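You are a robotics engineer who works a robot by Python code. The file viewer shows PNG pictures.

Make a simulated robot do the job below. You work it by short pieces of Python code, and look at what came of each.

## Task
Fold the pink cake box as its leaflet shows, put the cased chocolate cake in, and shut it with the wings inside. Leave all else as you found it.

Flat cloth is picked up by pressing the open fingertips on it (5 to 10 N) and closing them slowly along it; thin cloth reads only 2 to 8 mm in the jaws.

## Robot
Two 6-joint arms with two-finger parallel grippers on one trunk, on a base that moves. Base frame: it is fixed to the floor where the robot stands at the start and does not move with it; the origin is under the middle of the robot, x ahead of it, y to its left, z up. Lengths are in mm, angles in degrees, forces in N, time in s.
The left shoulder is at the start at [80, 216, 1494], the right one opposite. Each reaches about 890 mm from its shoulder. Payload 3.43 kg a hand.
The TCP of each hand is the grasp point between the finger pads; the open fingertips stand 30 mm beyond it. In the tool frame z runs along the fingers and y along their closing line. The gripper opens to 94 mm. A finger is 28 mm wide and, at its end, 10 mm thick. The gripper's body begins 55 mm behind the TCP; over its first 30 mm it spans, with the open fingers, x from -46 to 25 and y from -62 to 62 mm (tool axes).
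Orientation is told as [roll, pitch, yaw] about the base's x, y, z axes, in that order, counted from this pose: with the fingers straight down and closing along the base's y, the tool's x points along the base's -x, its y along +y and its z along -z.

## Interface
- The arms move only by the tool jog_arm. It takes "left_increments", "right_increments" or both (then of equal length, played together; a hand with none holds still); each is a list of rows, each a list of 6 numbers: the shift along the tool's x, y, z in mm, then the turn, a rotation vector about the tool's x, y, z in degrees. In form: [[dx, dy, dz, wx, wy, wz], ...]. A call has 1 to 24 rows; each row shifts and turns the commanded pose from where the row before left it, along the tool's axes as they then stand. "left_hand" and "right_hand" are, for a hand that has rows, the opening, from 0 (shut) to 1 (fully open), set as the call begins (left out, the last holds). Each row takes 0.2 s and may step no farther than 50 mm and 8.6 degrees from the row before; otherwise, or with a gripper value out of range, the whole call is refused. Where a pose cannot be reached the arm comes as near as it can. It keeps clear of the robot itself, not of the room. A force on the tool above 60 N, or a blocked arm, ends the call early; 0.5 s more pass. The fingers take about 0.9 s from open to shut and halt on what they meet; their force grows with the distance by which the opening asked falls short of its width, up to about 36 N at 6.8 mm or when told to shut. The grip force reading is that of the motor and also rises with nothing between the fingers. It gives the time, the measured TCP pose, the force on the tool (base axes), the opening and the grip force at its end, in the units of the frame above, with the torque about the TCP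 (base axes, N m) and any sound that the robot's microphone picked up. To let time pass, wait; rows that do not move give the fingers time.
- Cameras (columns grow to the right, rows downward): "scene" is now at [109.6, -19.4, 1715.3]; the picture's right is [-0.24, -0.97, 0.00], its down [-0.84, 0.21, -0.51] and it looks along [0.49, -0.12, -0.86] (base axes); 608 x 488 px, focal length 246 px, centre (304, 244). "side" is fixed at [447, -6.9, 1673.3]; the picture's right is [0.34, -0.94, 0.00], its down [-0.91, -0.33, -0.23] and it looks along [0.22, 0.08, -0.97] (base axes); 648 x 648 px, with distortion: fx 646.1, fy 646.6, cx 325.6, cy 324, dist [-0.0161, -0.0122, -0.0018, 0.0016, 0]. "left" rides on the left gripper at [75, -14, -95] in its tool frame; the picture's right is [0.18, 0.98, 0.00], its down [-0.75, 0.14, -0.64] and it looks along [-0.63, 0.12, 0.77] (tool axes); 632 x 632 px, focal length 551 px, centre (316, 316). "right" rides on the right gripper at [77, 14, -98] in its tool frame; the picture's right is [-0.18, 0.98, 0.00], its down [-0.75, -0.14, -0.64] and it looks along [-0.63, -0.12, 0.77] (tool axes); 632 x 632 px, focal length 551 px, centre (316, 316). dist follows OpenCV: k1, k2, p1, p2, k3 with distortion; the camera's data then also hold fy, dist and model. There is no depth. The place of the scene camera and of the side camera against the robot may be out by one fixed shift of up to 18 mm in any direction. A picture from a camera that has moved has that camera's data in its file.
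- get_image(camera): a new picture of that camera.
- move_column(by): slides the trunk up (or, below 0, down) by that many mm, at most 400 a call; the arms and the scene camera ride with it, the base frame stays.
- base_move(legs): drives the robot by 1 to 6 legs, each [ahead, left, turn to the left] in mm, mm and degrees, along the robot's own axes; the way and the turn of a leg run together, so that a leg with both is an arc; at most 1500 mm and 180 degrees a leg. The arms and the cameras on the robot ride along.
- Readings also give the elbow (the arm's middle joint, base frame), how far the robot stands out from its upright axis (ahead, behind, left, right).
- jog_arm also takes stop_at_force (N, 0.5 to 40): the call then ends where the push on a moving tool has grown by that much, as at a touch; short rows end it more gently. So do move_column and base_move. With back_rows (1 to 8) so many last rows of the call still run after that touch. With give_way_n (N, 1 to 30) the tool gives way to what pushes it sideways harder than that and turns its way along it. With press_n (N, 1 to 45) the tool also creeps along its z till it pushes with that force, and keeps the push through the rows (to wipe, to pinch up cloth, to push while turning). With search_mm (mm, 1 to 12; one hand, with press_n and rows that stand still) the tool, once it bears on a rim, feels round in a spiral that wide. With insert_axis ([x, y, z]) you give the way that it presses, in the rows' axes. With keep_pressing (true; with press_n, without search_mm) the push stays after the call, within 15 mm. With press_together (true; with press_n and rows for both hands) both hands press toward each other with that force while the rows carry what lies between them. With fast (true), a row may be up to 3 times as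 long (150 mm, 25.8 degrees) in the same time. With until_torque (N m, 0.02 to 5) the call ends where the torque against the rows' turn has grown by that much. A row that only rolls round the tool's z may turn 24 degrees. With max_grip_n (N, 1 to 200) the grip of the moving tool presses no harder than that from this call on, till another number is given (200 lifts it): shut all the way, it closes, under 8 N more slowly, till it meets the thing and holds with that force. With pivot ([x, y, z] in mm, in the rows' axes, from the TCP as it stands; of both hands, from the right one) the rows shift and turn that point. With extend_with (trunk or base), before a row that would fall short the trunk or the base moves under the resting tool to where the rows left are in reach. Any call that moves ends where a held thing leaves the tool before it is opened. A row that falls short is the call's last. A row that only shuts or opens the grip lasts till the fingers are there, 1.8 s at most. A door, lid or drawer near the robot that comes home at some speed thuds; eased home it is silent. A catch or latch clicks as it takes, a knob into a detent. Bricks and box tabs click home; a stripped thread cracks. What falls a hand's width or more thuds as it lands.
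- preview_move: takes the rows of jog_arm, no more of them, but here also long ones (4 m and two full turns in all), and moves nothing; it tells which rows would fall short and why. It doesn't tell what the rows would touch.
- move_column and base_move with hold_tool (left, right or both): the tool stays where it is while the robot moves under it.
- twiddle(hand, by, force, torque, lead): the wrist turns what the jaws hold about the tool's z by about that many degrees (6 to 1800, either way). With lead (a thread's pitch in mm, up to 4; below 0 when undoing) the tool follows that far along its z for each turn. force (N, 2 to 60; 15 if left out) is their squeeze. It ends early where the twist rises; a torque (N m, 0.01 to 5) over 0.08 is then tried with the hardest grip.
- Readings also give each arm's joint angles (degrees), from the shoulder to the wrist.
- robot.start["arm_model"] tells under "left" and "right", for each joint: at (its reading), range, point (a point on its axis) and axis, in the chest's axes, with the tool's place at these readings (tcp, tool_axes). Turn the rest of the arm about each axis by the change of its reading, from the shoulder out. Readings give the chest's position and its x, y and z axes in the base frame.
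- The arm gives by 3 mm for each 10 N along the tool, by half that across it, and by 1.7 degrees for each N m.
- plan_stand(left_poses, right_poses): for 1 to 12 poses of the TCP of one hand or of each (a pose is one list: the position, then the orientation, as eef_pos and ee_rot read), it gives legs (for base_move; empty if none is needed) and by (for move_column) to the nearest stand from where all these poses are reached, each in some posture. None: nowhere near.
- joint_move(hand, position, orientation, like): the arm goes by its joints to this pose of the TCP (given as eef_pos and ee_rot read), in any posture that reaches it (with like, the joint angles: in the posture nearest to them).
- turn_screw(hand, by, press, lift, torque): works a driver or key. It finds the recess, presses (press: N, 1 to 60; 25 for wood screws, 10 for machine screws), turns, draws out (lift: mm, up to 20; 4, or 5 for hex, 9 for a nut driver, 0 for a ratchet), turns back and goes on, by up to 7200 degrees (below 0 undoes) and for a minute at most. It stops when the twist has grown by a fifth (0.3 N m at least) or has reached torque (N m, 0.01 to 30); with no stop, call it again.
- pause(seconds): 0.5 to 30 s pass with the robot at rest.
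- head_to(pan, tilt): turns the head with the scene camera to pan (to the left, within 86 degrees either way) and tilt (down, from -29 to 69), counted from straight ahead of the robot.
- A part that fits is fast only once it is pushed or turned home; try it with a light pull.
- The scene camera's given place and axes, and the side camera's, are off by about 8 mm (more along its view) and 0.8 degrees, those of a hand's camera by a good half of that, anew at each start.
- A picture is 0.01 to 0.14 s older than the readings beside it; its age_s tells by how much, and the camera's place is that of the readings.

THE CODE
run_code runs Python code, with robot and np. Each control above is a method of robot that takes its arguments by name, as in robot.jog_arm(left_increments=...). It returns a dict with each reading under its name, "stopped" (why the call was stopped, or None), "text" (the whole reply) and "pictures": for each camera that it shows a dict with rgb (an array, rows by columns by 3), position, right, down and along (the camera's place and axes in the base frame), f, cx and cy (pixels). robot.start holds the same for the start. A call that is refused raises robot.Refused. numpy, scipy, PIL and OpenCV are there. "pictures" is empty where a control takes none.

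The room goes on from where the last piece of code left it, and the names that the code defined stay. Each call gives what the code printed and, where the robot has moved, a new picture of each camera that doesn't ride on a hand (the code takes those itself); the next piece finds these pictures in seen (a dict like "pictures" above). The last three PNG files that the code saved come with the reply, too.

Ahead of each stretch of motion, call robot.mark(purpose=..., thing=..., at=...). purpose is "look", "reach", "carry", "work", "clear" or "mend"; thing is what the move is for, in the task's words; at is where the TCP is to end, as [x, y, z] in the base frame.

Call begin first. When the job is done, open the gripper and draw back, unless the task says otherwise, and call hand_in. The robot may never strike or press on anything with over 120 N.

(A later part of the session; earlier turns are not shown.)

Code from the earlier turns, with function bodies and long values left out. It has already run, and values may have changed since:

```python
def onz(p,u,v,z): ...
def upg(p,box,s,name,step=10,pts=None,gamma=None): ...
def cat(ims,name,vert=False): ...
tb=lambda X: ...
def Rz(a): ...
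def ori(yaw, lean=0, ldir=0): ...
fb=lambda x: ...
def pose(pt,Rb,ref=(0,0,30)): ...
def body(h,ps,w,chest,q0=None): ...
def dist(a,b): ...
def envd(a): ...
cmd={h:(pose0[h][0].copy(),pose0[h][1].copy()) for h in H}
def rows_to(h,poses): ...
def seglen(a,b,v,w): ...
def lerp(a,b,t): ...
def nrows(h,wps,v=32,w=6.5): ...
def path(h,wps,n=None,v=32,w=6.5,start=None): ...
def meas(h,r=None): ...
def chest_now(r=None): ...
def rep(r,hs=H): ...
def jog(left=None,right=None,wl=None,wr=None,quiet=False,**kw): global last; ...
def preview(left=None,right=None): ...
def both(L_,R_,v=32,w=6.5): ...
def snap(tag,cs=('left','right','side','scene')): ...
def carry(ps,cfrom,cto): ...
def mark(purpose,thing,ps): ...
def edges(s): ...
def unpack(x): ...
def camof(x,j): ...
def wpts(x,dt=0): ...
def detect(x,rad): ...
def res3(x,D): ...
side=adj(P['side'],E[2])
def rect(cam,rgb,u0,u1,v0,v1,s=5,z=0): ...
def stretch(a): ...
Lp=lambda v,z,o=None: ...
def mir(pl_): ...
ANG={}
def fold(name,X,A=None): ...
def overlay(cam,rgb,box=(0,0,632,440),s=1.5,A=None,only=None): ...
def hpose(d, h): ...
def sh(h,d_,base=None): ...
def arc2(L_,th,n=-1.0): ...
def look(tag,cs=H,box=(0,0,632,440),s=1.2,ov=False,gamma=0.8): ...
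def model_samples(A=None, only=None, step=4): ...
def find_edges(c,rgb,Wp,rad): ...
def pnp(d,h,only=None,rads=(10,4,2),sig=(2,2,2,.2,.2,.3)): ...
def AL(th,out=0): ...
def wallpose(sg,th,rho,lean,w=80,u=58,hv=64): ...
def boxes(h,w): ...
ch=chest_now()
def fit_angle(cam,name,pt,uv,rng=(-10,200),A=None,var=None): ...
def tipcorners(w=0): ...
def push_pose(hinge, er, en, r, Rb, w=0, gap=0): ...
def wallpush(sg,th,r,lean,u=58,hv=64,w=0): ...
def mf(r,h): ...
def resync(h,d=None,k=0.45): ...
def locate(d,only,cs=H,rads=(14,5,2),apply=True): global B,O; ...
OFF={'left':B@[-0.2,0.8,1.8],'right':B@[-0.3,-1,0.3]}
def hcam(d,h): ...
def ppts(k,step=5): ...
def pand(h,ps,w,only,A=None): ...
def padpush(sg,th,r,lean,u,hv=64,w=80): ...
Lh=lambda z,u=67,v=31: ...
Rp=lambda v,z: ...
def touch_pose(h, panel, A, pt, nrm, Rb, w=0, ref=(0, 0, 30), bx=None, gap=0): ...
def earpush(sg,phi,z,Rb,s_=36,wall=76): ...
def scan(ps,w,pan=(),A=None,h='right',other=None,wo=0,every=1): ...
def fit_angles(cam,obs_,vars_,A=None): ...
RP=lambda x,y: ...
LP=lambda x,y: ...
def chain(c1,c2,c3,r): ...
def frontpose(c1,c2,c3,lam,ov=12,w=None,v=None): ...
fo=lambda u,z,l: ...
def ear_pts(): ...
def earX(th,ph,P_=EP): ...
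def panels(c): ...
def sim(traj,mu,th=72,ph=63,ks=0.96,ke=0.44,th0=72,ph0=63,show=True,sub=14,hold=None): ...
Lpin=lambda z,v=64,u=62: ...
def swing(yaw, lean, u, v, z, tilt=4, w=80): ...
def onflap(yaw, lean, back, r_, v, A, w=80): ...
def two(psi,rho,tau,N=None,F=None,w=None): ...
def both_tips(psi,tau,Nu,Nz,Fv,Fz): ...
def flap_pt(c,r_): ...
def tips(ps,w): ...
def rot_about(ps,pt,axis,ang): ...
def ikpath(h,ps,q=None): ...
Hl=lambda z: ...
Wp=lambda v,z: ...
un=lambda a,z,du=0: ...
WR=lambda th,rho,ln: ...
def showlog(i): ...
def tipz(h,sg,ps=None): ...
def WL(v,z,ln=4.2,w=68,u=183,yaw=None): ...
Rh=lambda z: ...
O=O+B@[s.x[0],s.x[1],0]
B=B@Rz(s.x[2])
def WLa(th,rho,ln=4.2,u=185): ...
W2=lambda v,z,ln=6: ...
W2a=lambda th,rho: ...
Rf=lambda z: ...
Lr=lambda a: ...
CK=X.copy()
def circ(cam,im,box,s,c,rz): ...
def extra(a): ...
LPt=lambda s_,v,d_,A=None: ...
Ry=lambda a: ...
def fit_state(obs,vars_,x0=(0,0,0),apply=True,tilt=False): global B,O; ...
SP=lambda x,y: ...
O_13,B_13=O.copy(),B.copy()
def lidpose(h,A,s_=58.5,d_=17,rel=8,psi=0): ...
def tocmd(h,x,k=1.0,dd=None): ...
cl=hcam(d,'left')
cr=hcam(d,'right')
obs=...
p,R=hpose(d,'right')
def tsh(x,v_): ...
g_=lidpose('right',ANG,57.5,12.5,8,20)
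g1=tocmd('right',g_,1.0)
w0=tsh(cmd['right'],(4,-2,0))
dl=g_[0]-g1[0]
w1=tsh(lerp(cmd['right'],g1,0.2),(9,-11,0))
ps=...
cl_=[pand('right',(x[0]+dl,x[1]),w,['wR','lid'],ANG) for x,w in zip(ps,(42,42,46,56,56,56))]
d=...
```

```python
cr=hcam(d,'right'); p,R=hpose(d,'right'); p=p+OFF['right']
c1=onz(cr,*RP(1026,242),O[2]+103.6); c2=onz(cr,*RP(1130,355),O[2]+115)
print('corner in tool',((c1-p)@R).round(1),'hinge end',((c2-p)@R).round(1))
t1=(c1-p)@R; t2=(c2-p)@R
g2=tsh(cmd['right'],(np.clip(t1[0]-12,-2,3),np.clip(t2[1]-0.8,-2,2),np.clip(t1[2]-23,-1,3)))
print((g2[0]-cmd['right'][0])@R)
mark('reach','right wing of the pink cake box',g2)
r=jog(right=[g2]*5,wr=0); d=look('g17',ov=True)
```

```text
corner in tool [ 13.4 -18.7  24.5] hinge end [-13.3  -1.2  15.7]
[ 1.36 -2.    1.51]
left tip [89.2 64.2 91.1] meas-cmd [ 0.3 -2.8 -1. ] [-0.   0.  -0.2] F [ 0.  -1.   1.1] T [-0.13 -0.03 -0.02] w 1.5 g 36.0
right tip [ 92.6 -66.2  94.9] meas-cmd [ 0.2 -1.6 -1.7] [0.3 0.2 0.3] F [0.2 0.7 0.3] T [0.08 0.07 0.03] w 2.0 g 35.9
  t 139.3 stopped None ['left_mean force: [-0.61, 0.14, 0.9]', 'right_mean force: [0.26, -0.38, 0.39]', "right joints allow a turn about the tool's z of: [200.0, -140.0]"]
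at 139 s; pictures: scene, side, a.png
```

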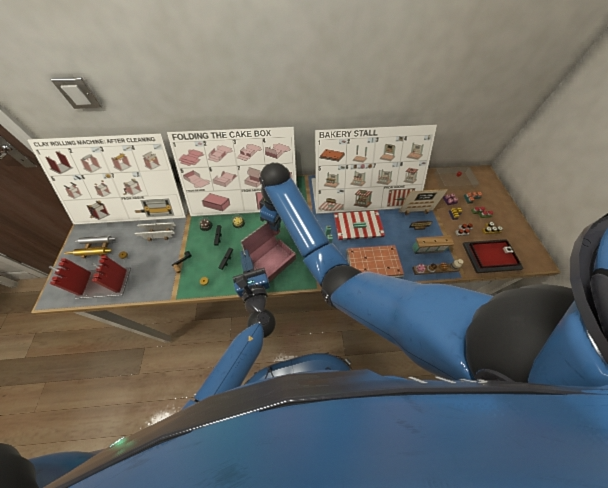

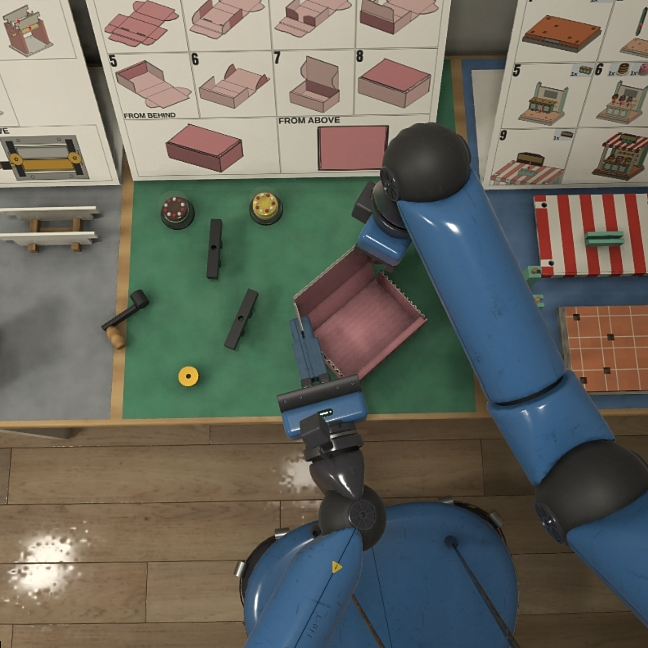

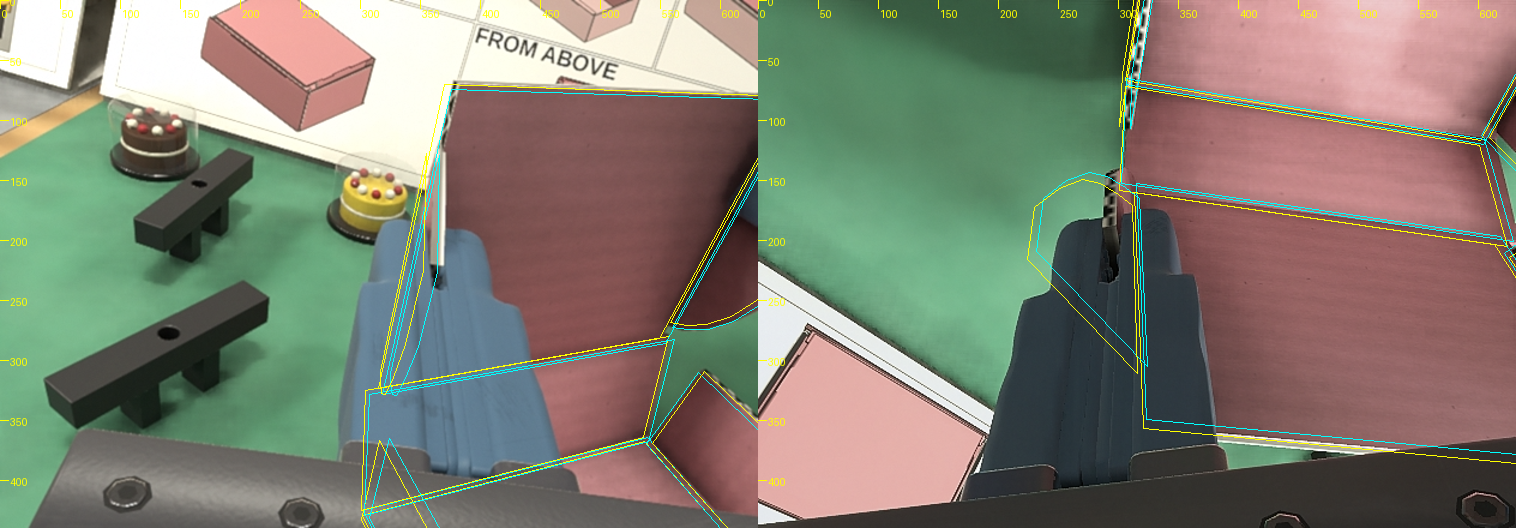

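```python
cl=hcam(d,'left'); cr=hcam(d,'right')
ANG['wR']=71
cat([overlay(cr,d['right']['rgb'],(240,40,632,420),1.9),upg(d['right'],(240,40,632,420),1.9,'tmp_.jpg',step=50,gamma=0.7)],'a.png')
def in_lid(h,ps,A=None):
    o=fb(LPt(0,0,0,A)); M=np.array([fb(LPt(1,0,0,A))-o,fb(LPt(0,1,0,A))-o,fb(LPt(0,0,1,A))-o]); p,R=ps
    return (M@(p+30*R[:,2]-o)).round(1),(M@R).round(2)
p,R=hpose(d,'right'); print(in_lid('right',(p+OFF['right'],R)))
def pose13(pt,Rb,ref=(0,0,30)): R=B_13@Rb; return O_13+B_13@np.array(pt,float)-R@np.array(ref,float),R
oC=ori(-165,25,195); ck=(CK-O_13)@B_13; print(ck)
gC=pose13(ck+[4.4,1.2,10],oC); 
preC=tsh(gC,(0,0,-45))
Lp=path('left',[tsh(cmd['left'],(2,-6,-32)),pose13((42,125,100),ori(-178,74,182)),pose13((100,170,100),ori(-174,58,186)),pose13((220,175,75),ori(-168,35,192)),preC],v=42,w=7.5)
Ok,Bk=O.copy(),B.copy()
hl=LPt(55,59.5,0); hr=LPt(55,-59.5,0); hax=LPt(56,0,0)-LPt(55,0,0)
Rs=[rot_about(rot_about(cmd['right'],hr,hax,-4*t),hl,(0.025,-0.01,1),-20*t) for t in (0.08,0.28,0.52,0.76,0.93,1)]
c=fb(hl); O=c+Rz(-20)@(O-c); B=Rz(-20)@B
scan(Lp,64,['wL','lid','sL'],dict(ANG,wL=44),h='left',other=Rs[-1],wo=3)
a=body('left',gC,64,ch); print(envd(a),extra(a),a['q'].round(),a['mar'])
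O,B=Ok,Bk
scan(Rs,3,wo=3)
```

```text
(array([ 55.7, -65.1,  12.1]), array([[-0.14,  0.01, -0.99],
       [-0.34,  0.94,  0.05],
       [ 0.93,  0.35, -0.13]]))
[296.21 182.26  -3.  ]
0 [68. 67. 94.] gap 77 ('bar1', 69) m 52 e 0 {'wL': 18, 'lid': 37, 'sL': 26}
1 [57. 92. 97.] gap 98 ('bar1', 67) m 47 e 0 {'wL': 33, 'lid': 47, 'sL': 44}
2 [ 57. 125. 100.] gap 120 ('bar1', 70) m 40 e 0 {'wL': 24, 'lid': 50, 'sL': 49}
3 [ 81. 144. 100.] gap 129 ('bar1', 68) m 37 e 0 {'wL': 18, 'lid': 45, 'sL': 59}
4 [107. 161. 100.] gap 133 ('bar1', 61) m 35 e 0 {'wL': 30, 'lid': 55, 'sL': 73}
5 [140. 168.  95.] gap 129 ('bar1', 57) m 26 e 0 {'wL': 37, 'lid': 59, 'sL': 84}
6 [176. 167.  88.] gap 122 ('bar1', 52) m 21 e 0 {'wL': 39, 'lid': 51, 'sL': 98}
7 [212. 165.  80.] gap 117 ('bar2', 46) m 19 e 0 {'wL': 59, 'lid': 52, 'sL': 111}
8 [248. 164.  71.] gap 116 ('bar2', 37) m 18 e 0 {'wL': 84, 'lid': 76, 'sL': 129}
9 [283. 163.  55.] gap 132 ('bar2', 23) m 18 e 0 {'wL': 108, 'lid': 104, 'sL': 153}
10 [301. 162.  48.] gap 141 ('bar2', 20) m 19 e 0 {'wL': 125, 'lid': 121, 'sL': 168}
('bar2', 16) ('table', 70, 'leaflet', 20) [  -4.   38.    0.   42.  -12.  -57. -151.] 20.548891955983834
0 [ 89. -64.  97.] gap 100 ('posts', 81) m 12 e 0 {}
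1 [ 80. -63.  97.] gap 99 ('posts', 82) m 11 e 0 {}
2 [ 70. -60.  97.] gap 97 ('posts', 85) m 10 e 0 {}
3 [ 60. -56.  98.] gap 92 ('posts', 88) m 9 e 0 {}
4 [ 54. -53.  98.] gap 87 ('posts', 89) m 9 e 0 {}
5 [ 51. -52.  98.] gap 85 ('posts', 88) m 9 e 0 {}
at 139 s; pictures: a.png
```

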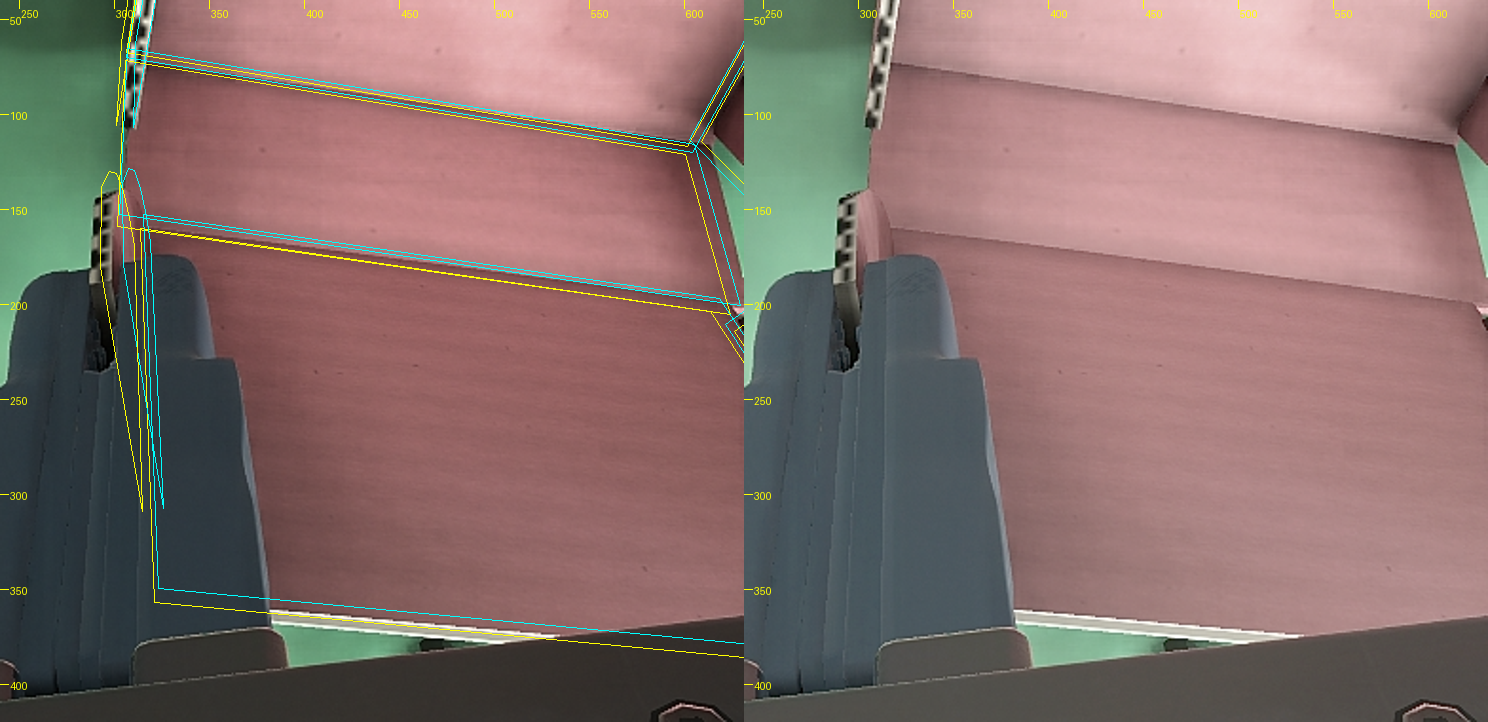

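```python
r1=preview(right=Rs); r2=preview(left=Lp)
if 'every row' in r1['text'] and 'every row' in r2['text']:
    mark('mend','pink cake box, turned back square by its right wing',Rs[-1]); r=jog(right=Rs)
    c=fb(hl); O=c+Rz(-19.3)@(O-c); B=Rz(-19.3)@B; ANG.update(wR=74,wL=44)
    mark('clear','left wing of the pink cake box',cmd['left'])
    c0=cmd['left']; r=jog(left=[c0,c0,tsh(c0,(0,0,1.5)),tsh(c0,(0,-1,3))],wl=64,quiet=True)
    mark('reach','cased chocolate cake',gC); r=jog(left=Lp)
    d=look('g18')
    cl=hcam(d,'left'); b1=(150,0,500,350)
    circ(cl,upg(d['left'],b1,2.2,'tmp_.jpg',step=50),b1,2.2,CK,[(23.5,3),(22,30),(12.2,23.4)]).save('b.png')
```

```text
PREVIEW ['every row is in reach']
PREVIEW ['every row is in reach']
left tip [89.1 64.7 91.6] meas-cmd [ 0.1 -2.5 -0.8] [-0.1 -0.5 -0. ] F [ 0.1 -0.2  1.1] T [-0.24 -0.23 -0.03] w 1.5 g 35.7
right tip [ 51.5 -53.2  97.6] meas-cmd [ 0.6 -1.4 -0.2] [ 0.3 -0.1  0.2] F [ 1.8 -0.5  3. ] T [-0.    0.08  0.02] w 1.8 g 36.6
  t 140.8 stopped None ["right joints allow a turn about the tool's z of: [170.0, -160.0]"]
left tip [299.1 160.8  47.2] meas-cmd [-3.1  1.  -0.6] [ 0.4  0.3 -0.1] F [-0.2 -0.7 -0.2] T [ 0.02 -0.01  0.  ] w 64.5 g 0.0
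right tip [ 91.3 -65.9  96.5] meas-cmd [ 0.6 -2.4 -1.3] [0.3 0.1 0.2] F [-0.1 -0.2  0.8] T [ 0.05 -0.03  0.  ] w 1.8 g 36.4
  t 146.3 stopped None ["left joints allow a turn about the tool's z of: [10.0, -320.0]"]
at 146 s; pictures: scene, side, a.png, b.png
```

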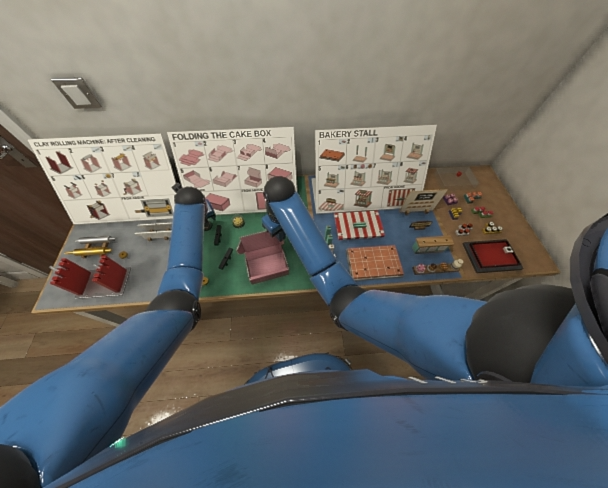

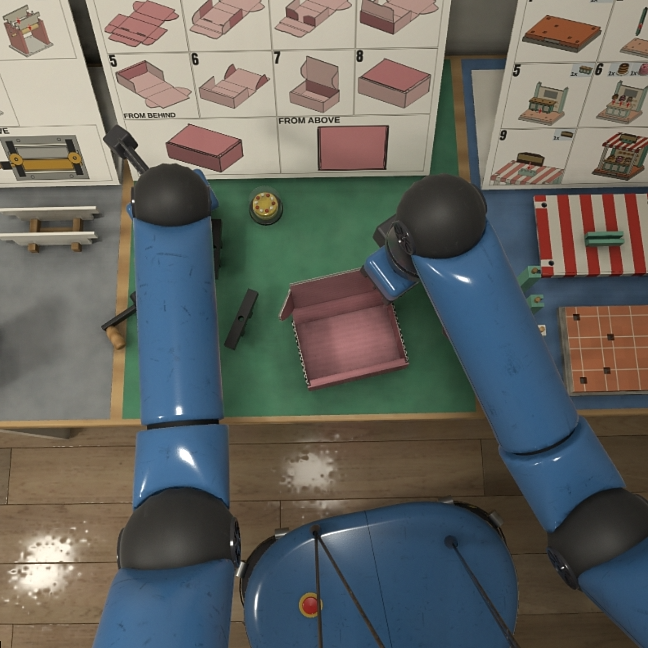

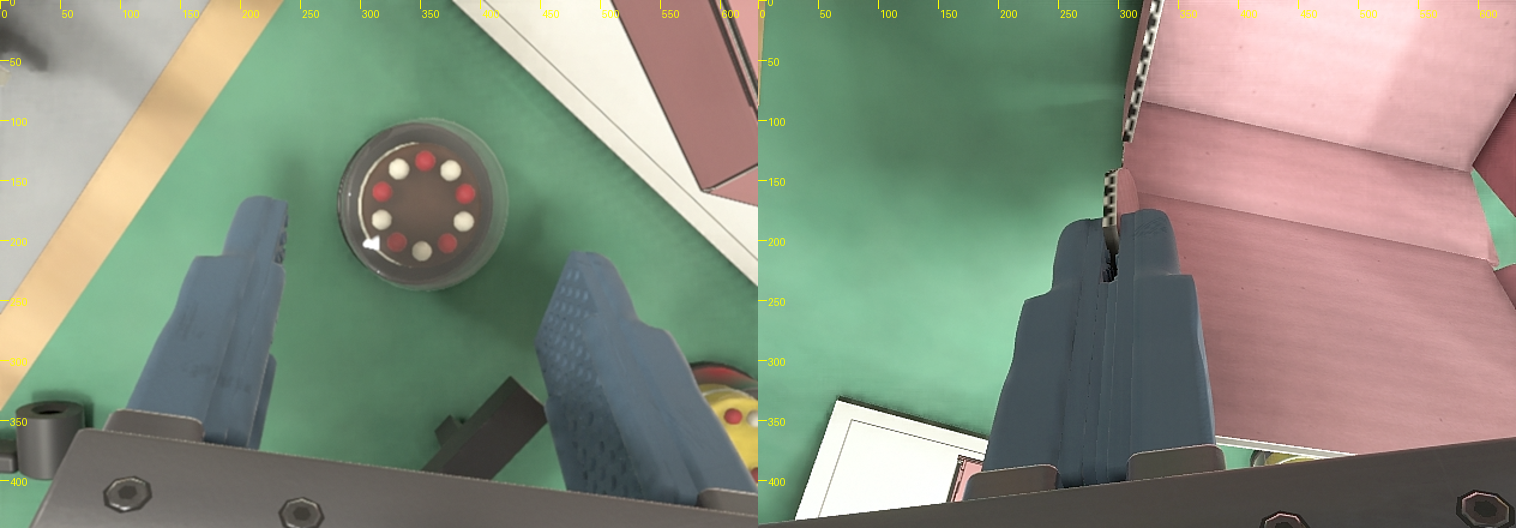

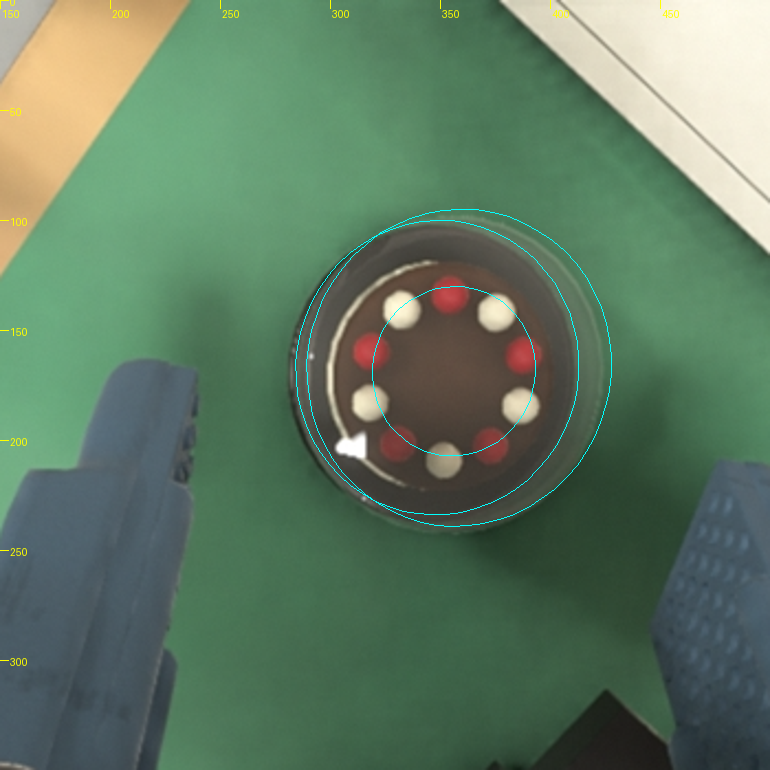

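```python
wb=np.mean([(401,309),(496,313),(520,405),(443,460),(370,402)],0)/2.2+[150,0]
CK2=onz(cl,*wb,O[2]+20.4); print('cake shift',(CK2-CK)@B_13); CK=CK2.copy(); CK[2]=O[2]-3
cr=hcam(d,'right')
obs=[('floor',(86.5,62.5,0),RP(1472,171),cr),('back',(132.3,64,0),RP(1497,261),cr),('sR',(85.7,-104,-1.5),RP(1128,141),cr),('lid',(222.4,59.5,-3),np.array([289,283.5]),side),('front',(-44,-64,-3),np.array([409,365.5]),side),('front',(-44,64,-3),np.array([308.5,387]),side)]
fit_state(obs,['back','lid'],x0=(0,10,-8))
print(np.degrees(np.arctan2(B[1,0],B[0,0])))
cat([overlay(side,d['side']['rgb'],(270,250,420,400),5),upg(d['side'],(270,250,420,400),5,'tmp_.jpg',step=20,gamma=0.7)],'b.png')
overlay(cr,d['right']['rgb'],(200,0,632,440),1.5).save('a.png')
```

```text
cake shift [-1.16  0.79 23.4 ]
move [11.9 12.3 -7.8 -0.  -0.   0. ] {'back': np.float64(73.7), 'lid': np.float64(13.8)} res [-1.5 -1.4  2.3  2.4 -0.3 -0.6  1.1 -0.3 -0.8 -1.2  0.5 -0.1 -0.  -0.   0. ]
32.82179553903639
at 146 s; pictures: b.png, a.png
```

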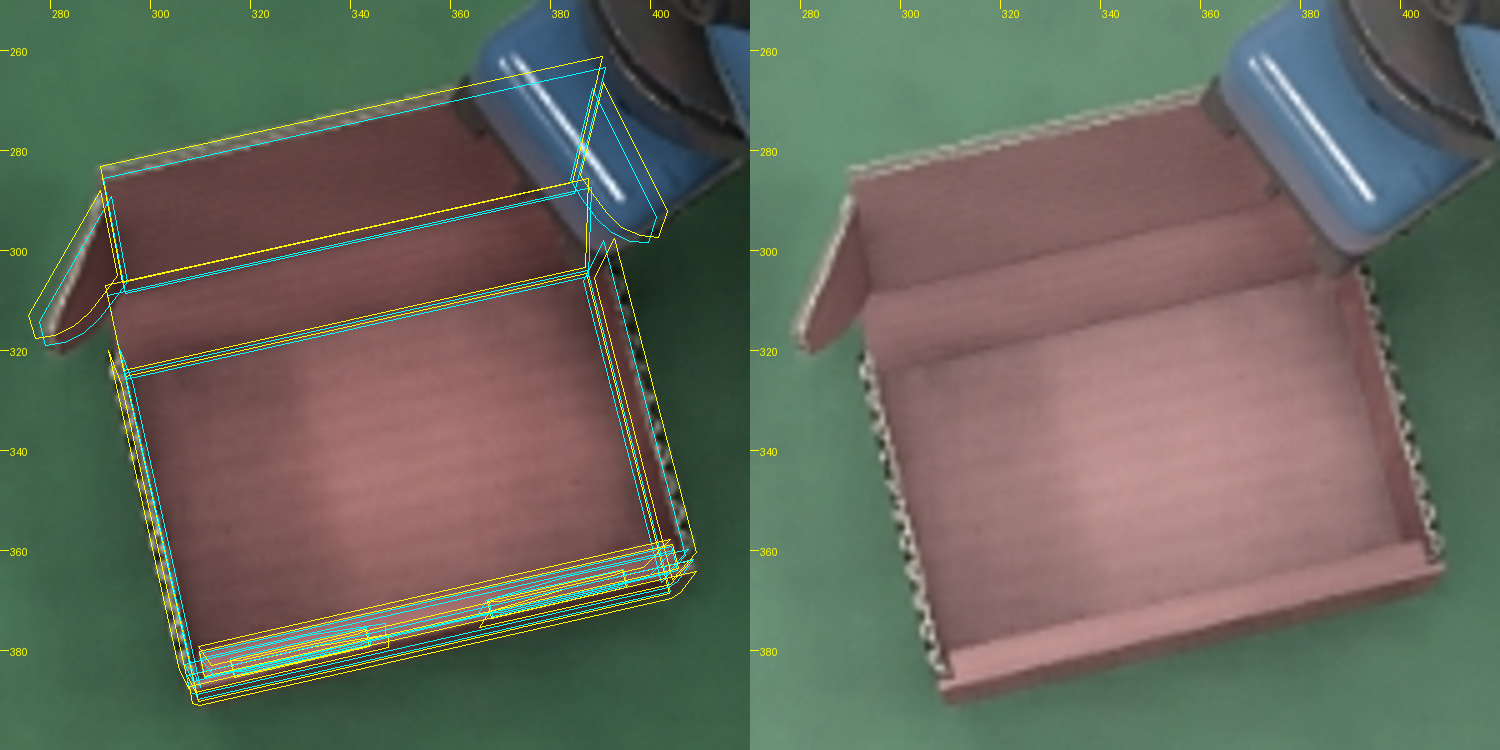

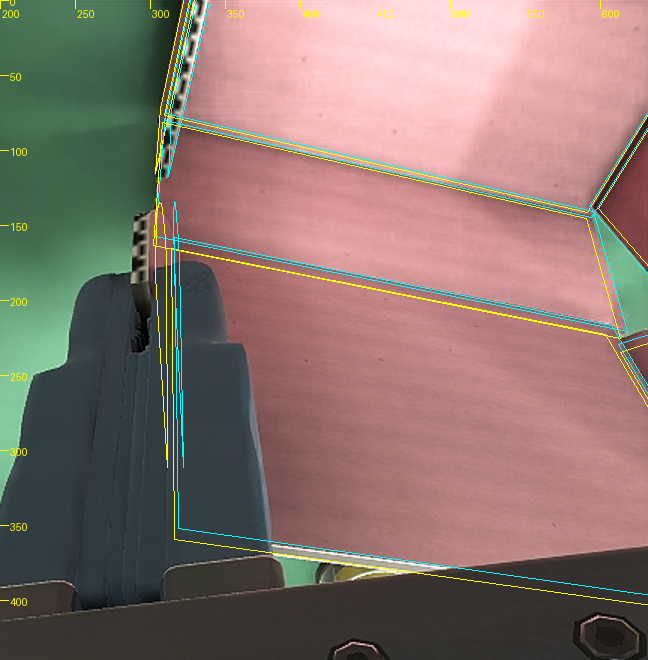

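```python
ANG.update(wL=50,wR=66)
ck=(CK-O_13)@B_13; gT=pose13(ck+[4.4,1.2,11],oC); gC=tocmd('left',gT,0.8)
off_c=(CK-gT[0])@gT[1]   # cake foot in the tool frame
def cpose(pt,yaw): return pose(pt,ori(-180+yaw,25,180+yaw),off_c)
ckb=tb(CK); y0=15+35.046-np.degrees(np.arctan2(B[1,0],B[0,0])); print(ckb,y0,np.abs(cpose(ckb,y0)[0]-gT[0]).max())
wps=[cpose(ckb+[-8,0,42],y0),cpose(ckb+[-45,-5,58],y0-2),cpose((130,168,62),8),cpose((62,140,62),4),cpose((38,90,62),2),cpose((38,20,60),2),cpose((44,3,50),2),cpose((46,2,25),2)]
Lc=path('left',wps,v=36,start=gC)
scan(Lc,46,['wL','lid','sL','top'],ANG,h='left',wo=3)
scan([cpose((46,2,0),2)],64,['wL','lid','sL','sR','top','wR'],ANG,h='left',wo=3)
```

```text
[280.37 190.2   -3.  ] 17.224204460963612 8.897668180907203e-06
0 [283. 191.  23.] gap 150 ('bar2', 22) m 20 e 0 {'wL': 124, 'lid': 123, 'sL': 156, 'top': 223}
1 [272. 191.  52.] gap 150 ('bar2', 27) m 18 e 0 {'wL': 120, 'lid': 116, 'sL': 159, 'top': 225}
2 [241. 187.  65.] gap 144 ('bar2', 34) m 15 e 0 {'wL': 104, 'lid': 99, 'sL': 144, 'top': 204}
3 [208. 181.  68.] gap 134 ('bar2', 36) m 13 e 0 {'wL': 82, 'lid': 77, 'sL': 127, 'top': 177}
4 [175. 175.  70.] gap 126 ('bar2', 39) m 11 e 0 {'wL': 61, 'lid': 58, 'sL': 109, 'top': 154}
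5 [142. 170.  73.] gap 124 ('bar1', 41) m 10 e 0 {'wL': 46, 'lid': 53, 'sL': 88, 'top': 135}
6 [110. 159.  73.] gap 119 ('bar1', 39) m 10 e 0 {'wL': 36, 'lid': 52, 'sL': 66, 'top': 114}
7 [ 79. 146.  73.] gap 111 ('bar1', 41) m 10 e 0 {'wL': 26, 'lid': 50, 'sL': 53, 'top': 85}
8 [ 58. 122.  73.] gap 97 ('bar1', 44) m 13 e 0 {'wL': 11, 'lid': 41, 'sL': 35, 'top': 56}
9 [43. 92. 73.] gap 75 ('bar1', 53) m 17 e 0 {'wL': 22, 'lid': 43, 'sL': 26, 'top': 37}
10 [43. 58. 72.] gap 45 ('bar1', 70) m 22 e 0 {'wL': 23, 'lid': 44, 'sL': 30, 'top': 36}
11 [43. 25. 71.] gap 18 ('bar1', 91) m 26 e 0 {'wL': 31, 'lid': 44, 'sL': 26, 'top': 34}
12 [49.  3. 53.] gap 17 ('bar1', 96) m 29 e 0 {'wL': 42, 'lid': 36, 'sL': 29, 'top': 30}
13 [51.  2. 36.] gap 21 ('bar1', 92) m 30 e 0 {'wL': 43, 'lid': 34, 'sL': 28, 'top': 23}
0 [51.  2. 11.] gap 21 ('bar1', 84) m 31 e 0 {'wL': 43, 'lid': 33, 'sL': 15, 'sR': 18, 'top': 12, 'wR': 39}
at 146 s; pictures: none, as the robot has not moved
```

```python
mark('reach','cased chocolate cake',gC)
r=jog(left=path('left',[gC],n=4),quiet=True)
r=jog(left=[gC]*4,wl=0,max_grip_n=12)
d=look('g19',cs=('left',),box=(0,0,632,480))
p,R=hpose(d,'left'); print(tb(p+OFF['left']+R@off_c),tb(CK))
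```

```text
left tip [285.9 190.2   7.9] meas-cmd [-1.4 -0.5  1.3] [ 0.5  0.  -0.2] F [-0.5 -0.4  1.5] T [ 0.    0.   -0.02] w 43.5 g 10.3
right tip [ 89.5 -66.8  96.4] meas-cmd [ 1.2 -2.4 -1.4] [0.3 0.2 0.2] F [-0.4 -0.4  1. ] T [0.05 0.05 0.03] w 1.8 g 35.6
  t 150.2 stopped None ['left_mean force: [-0.05, 0.1, 0.35]', 'right_mean force: [-0.07, -0.06, 0.42]', "left joints allow a turn about the tool's z of: [20.0, -320.0]"]
[281.69 189.87  -1.95] [280.37 190.2   -3.  ]
at 150 s; pictures: scene, side, a.png
```

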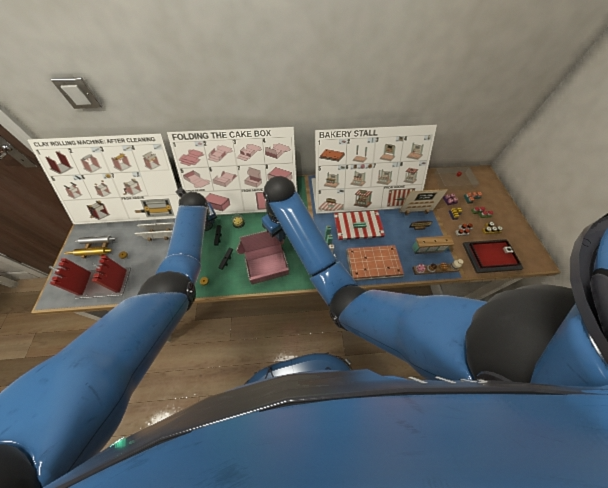

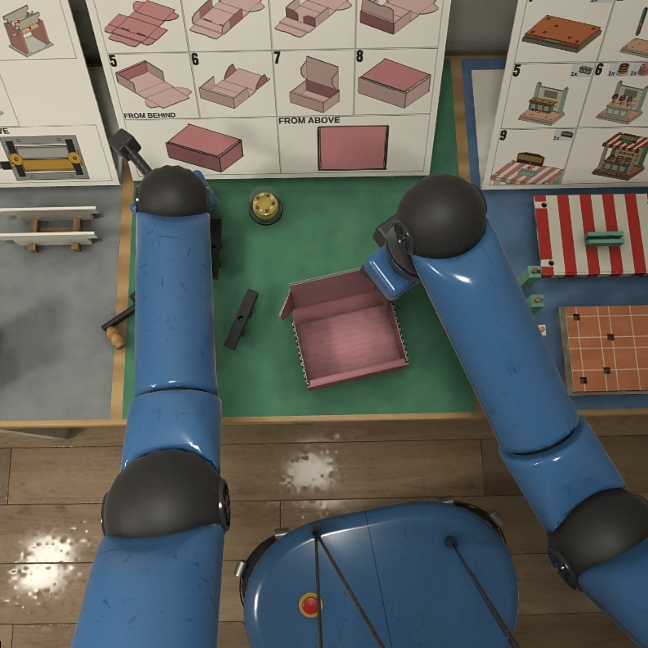

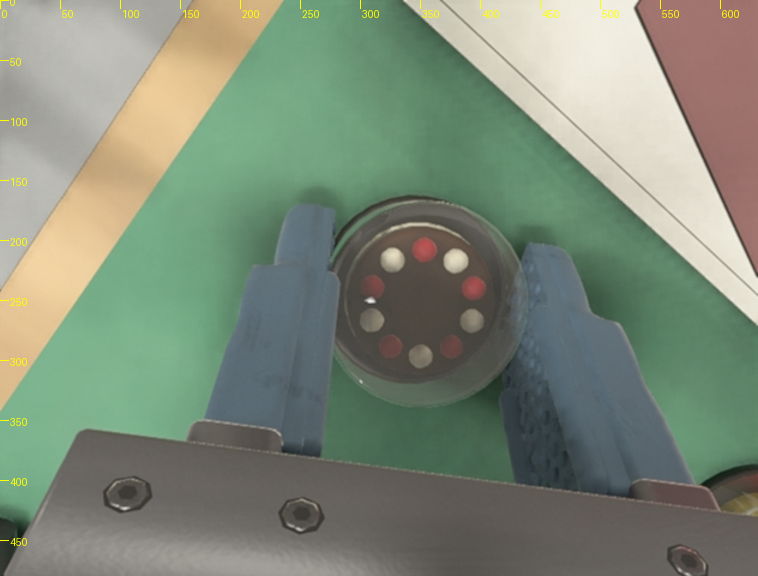

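```python
p,R=hpose(d,'left'); off_c=(CK-p)@R
wps=[cpose(ckb+[-6,0,42],y0),cpose(ckb+[-45,-5,57],y0-2),cpose((130,174,60),8),cpose((58,152,60),4),cpose((33,100,60),2),cpose((36,25,58),2),cpose((45,6,46),2),cpose((47,5,16),2)]
Lc=path('left',wps,v=36)+[cpose((47,5,z),2) for z in (7,2.5,0.5,0.5)]
r1=preview(left=Lc)
if 'every row' in r1['text']:
    mark('carry','cased chocolate cake',Lc[-1]); r=jog(left=Lc)
    d=look('g20',box=(0,0,632,480)); p,R=hpose(d,'left'); print(tb(p+R@off_c))
```

```text
PREVIEW ['every row is in reach']
left tip [51.2  2.6 11.2] meas-cmd [-1.5 -1.2  0.5] [0.3 0.1 0.1] F [-0.3 -0.1  0.2] T [-0.04  0.01  0.02] w 43.5 g 9.9
right tip [ 89.6 -66.9  96.3] meas-cmd [ 1.4 -2.5 -1.5] [0.3 0.2 0.2] F [ 0.2 -1.1 -0.2] T [ 0.06 -0.    0.01] w 1.8 g 36.1
  t 153.9 stopped None ["left joints allow a turn about the tool's z of: [30.0, -310.0]"]
[45.76  4.56  0.77]
at 154 s; pictures: scene, side, a.png
```

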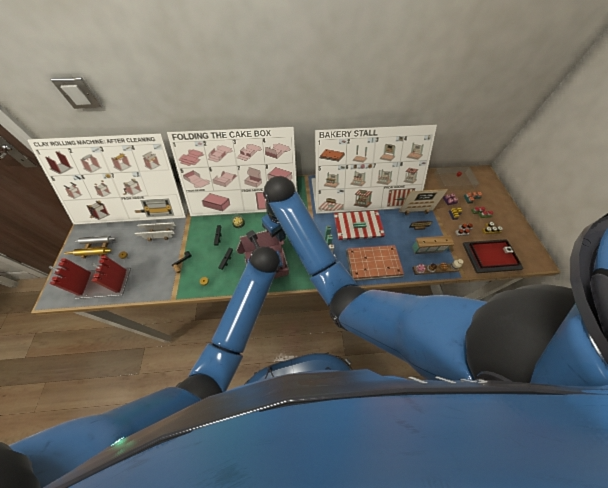

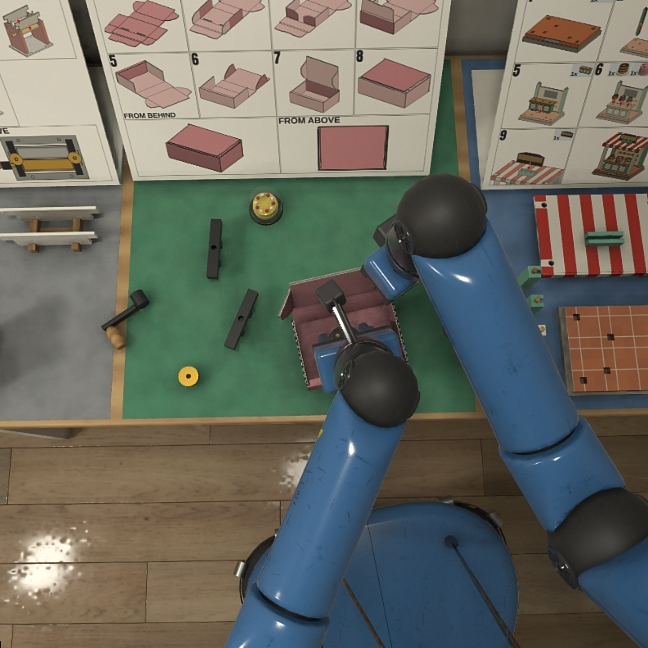

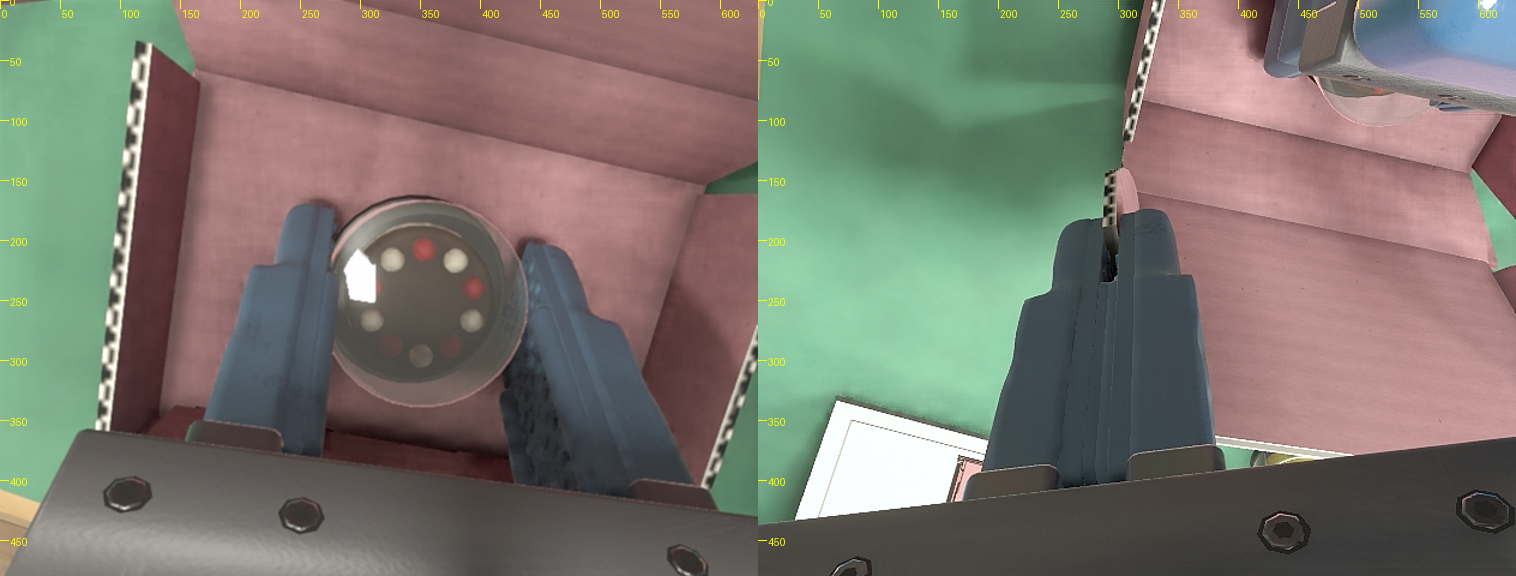

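```python
cl=hcam(d,'left'); overlay(cl,d['left']['rgb'],(0,0,632,480),1.6).save('a.png')
gL=lidpose('left',ANG,56.5,12,8,8); preL=tsh(gL,(-40,0,0))
c0=sh('left',(0,0,-1.5))
Lw=path('left',[sh('left',(-8,2,42)),pose((42,40,76),ori(-181,18,180)),preL],v=26,start=c0)
scan(Lw,56,['wL','lid','sL','top'],ANG,h='left',wo=3); scan(path('left',[gL],n=3,start=preL),56,['wL','lid'],ANG,h='left',wo=3)
r1=preview(left=[c0]+Lw+[gL])
```

```text
0 [51.  4. 21.] gap 23 ('bar1', 85) m 30 e 0 {'wL': 41, 'lid': 37, 'sL': 17, 'top': 16}
1 [46.  5. 45.] gap 24 ('bar1', 90) m 29 e 0 {'wL': 39, 'lid': 39, 'sL': 21, 'top': 24}
2 [44. 18. 61.] gap 15 ('bar1', 86) m 25 e 0 {'wL': 31, 'lid': 42, 'sL': 18, 'top': 29}
3 [42. 38. 75.] gap 23 ('bar1', 80) m 19 e 0 {'wL': 21, 'lid': 45, 'sL': 29, 'top': 37}
4 [46. 50. 83.] gap 29 ('bar1', 76) m 13 e 0 {'wL': 15, 'lid': 43, 'sL': 41, 'top': 45}
5 [50. 61. 90.] gap 34 ('bar1', 74) m 8 e 0 {'wL': 12, 'lid': 41, 'sL': 53, 'top': 54}
6 [52. 67. 94.] gap 37 ('bar1', 74) m 5 e 0 {'wL': 14, 'lid': 40, 'sL': 57, 'top': 59}
0 [62. 65. 95.] gap 32 ('bar1', 73) m 5 e 0 {'wL': 10, 'lid': 30}
1 [81. 63. 97.] gap 26 ('bar1', 73) m 5 e 0 {'wL': 10, 'lid': 10}
2 [91. 61. 98.] gap 26 ('bar1', 73) m 4 e 0 {'wL': 10, 'lid': 1}
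PREVIEW ['every row is in reach']
at 154 s; pictures: scene, side, a.png
```

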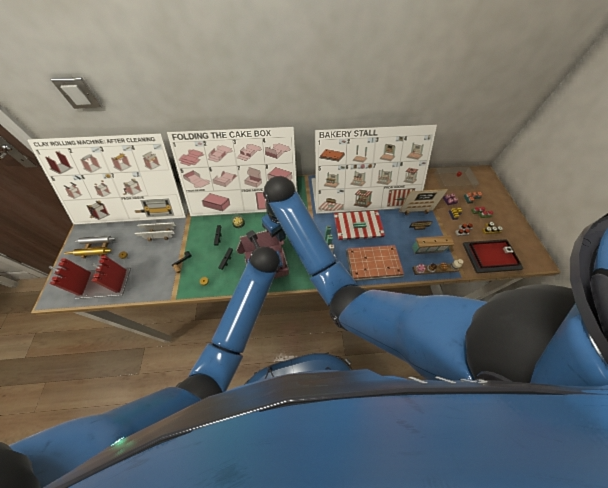

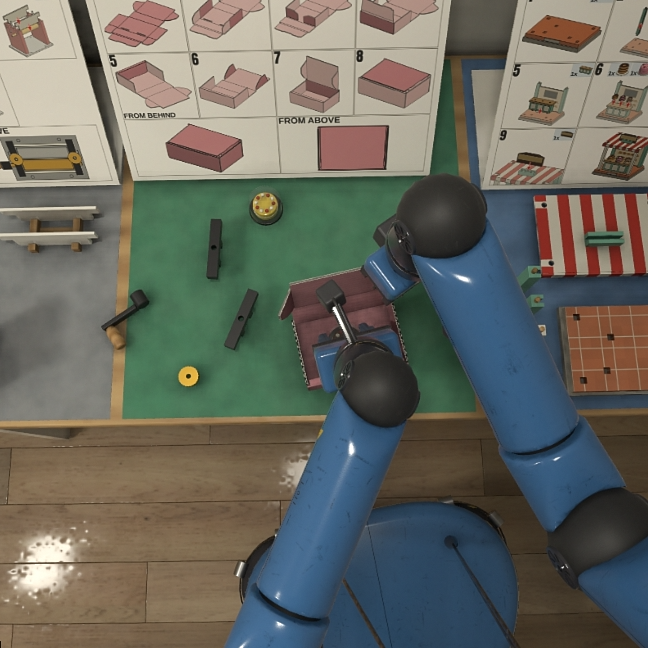

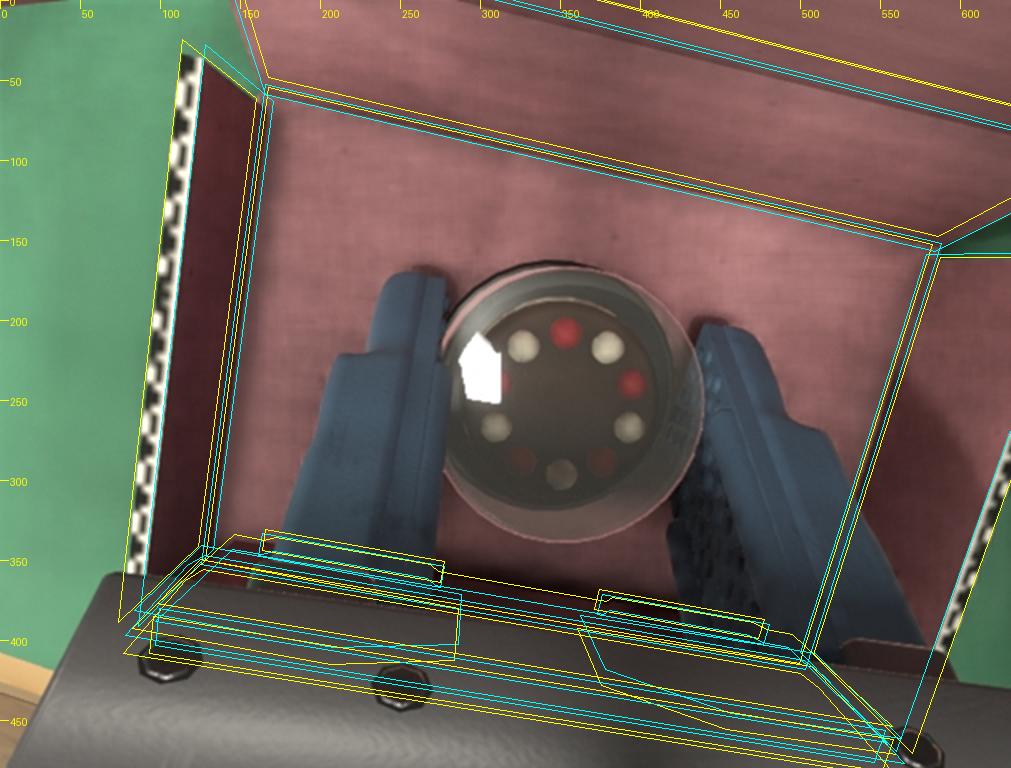

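```python
gL=lidpose('left',ANG,57.5,13.3,9,7); preL=tsh(gL,(-34,0,0))
Lw=path('left',[sh('left',(-10,3,42)),pose((41,42,75),ori(-181,20,180)),preL],v=26,start=c0)
mark('clear','cased chocolate cake',Lw[1])
r=jog(left=[c0]*4,wl=56,max_grip_n=200,quiet=True); print(r['left_opening'],np.array(r['left_force'])@B)
if r['left_opening']>52:
    mark('reach','left wing of the pink cake box',gL); r=jog(left=Lw)
d=look('g21',ov=True)
```

```text
56.3 [ 0.7  -0.57  0.2 ]
left tip [56.  64.4 97.4] meas-cmd [-0.1 -1.   2.2] [ 0.4  0.3 -0.2] F [-1.5 -0.6  0.1] T [ 0.07 -0.01  0.02] w 56.3 g 0.1
right tip [ 89.7 -66.8  96.3] meas-cmd [ 1.4 -2.4 -1.5] [0.3 0.2 0.2] F [-0.   0.4  0.2] T [0.06 0.08 0.05] w 1.8 g 36.3
  t 156.6 stopped None ["left joints allow a turn about the tool's z of: [0.0, -330.0]"]
at 157 s; pictures: scene, side, a.png
```

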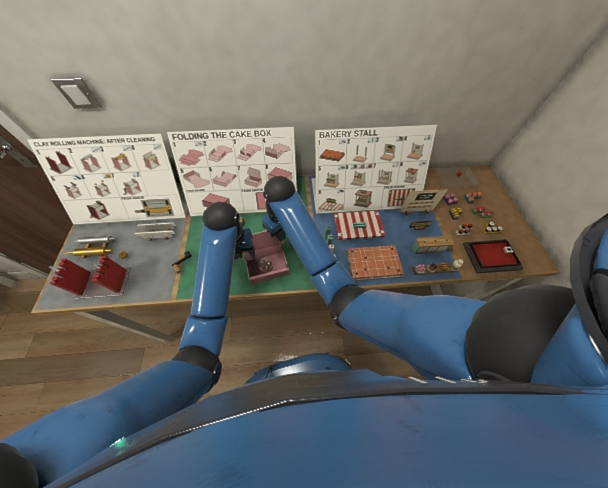

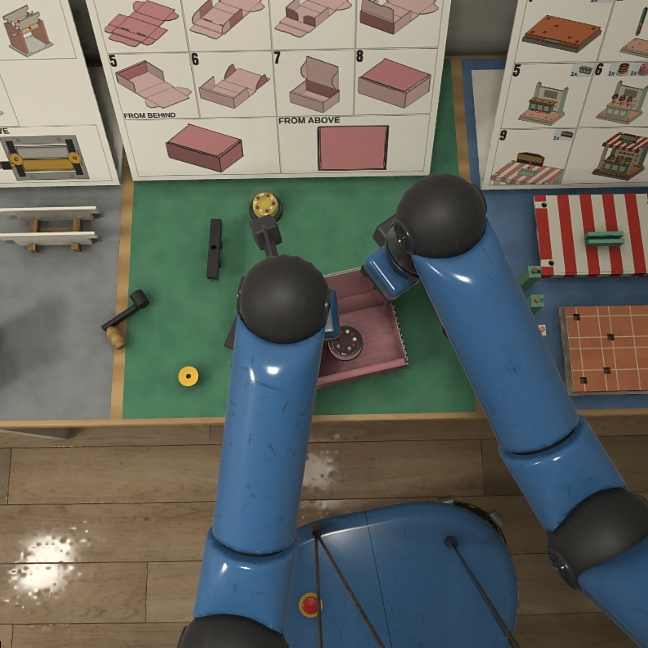

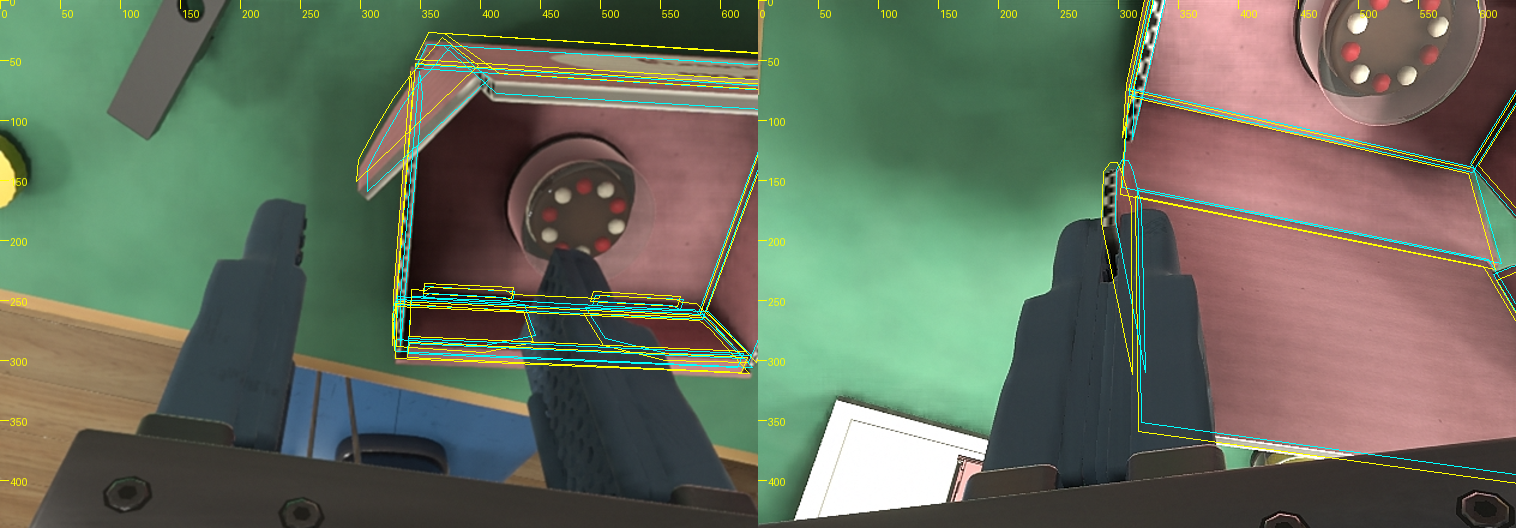

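```python
cl=hcam(d,'left'); p,R=hpose(d,'left'); p=p+OFF['left']
zc=fold('wL',[(194.7,91.5,-1.5),(207.1,59.5,-1.5)])
c1=onz(cl,*LP(363,194),O[2]+zc[0,2]); c2=onz(cl,*LP(482,78),O[2]+zc[1,2])
print('seen',tb(c1),tb(c2),'model',zc.round(1)); t1=(c1-p)@R; t2=(c2-p)@R; print(t1,t2)
mv=np.array([t1[0]+13.3,t2[1],t1[2]-23.3]); print('move',mv)
g2=tsh(cmd['left'],mv+[0,0,-1.0])
ps=path('left',[g2],n=4)
print([pand('left',(p+R@mv*t,R),56,['wL','lid'],ANG) for t in (0.3,0.6,1)])
if abs(mv[0]-34)<4 and abs(mv[1])<3 and abs(mv[2])<8 and 'every row' in preview(left=ps)['text']:
    mark('reach','left wing of the pink cake box',g2)
    r=jog(left=ps,quiet=True); d=snap('g22'); p2,R2_=hpose(d,'left'); err=mv-(p2+OFF['left']-p)@R; print('left to go',err)
    g2=tsh(g2,np.clip(err,-2,2)*0.7)
    r=jog(left=[g2]*5,wl=0); d=look('g23',ov=True)
```

```text
seen [ 77.2   79.81 104.44] [102.8   59.67 115.74] model [[ 78.7  80.1 104.4]
 [103.8  59.5 115.7]]
[ 19.62 -17.07  26.14] [48.59 -0.31 17.88]
move [32.92 -0.31  2.84]
[{'wL': 9, 'lid': 25}, {'wL': 9, 'lid': 16}, {'wL': 9, 'lid': 3}]
PREVIEW ['every row is in reach']
left to go [ 0.86 -0.26 -0.22]
left tip [88.3 60.8 97.4] meas-cmd [-1.1 -1.1  0.1] [ 0.5  0.3 -0.1] F [0.3 2.8 0.9] T [-0.03  0.02  0.04] w 1.7 g 35.9
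right tip [ 87.6 -66.2  96.4] meas-cmd [-0.6 -1.8 -1.4] [0.3 0.2 0.1] F [ 0.6 -2.6 -0.2] T [ 0.09  0.04 -0.01] w 1.8 g 35.8
  t 159.8 stopped None ['left_mean force: [-1.56, 2.18, 0.06]', 'right_mean force: [1.62, -2.49, 0.3]', "left joints allow a turn about the tool's z of: [0.0, -330.0]"]
at 160 s; pictures: scene, side, a.png
```

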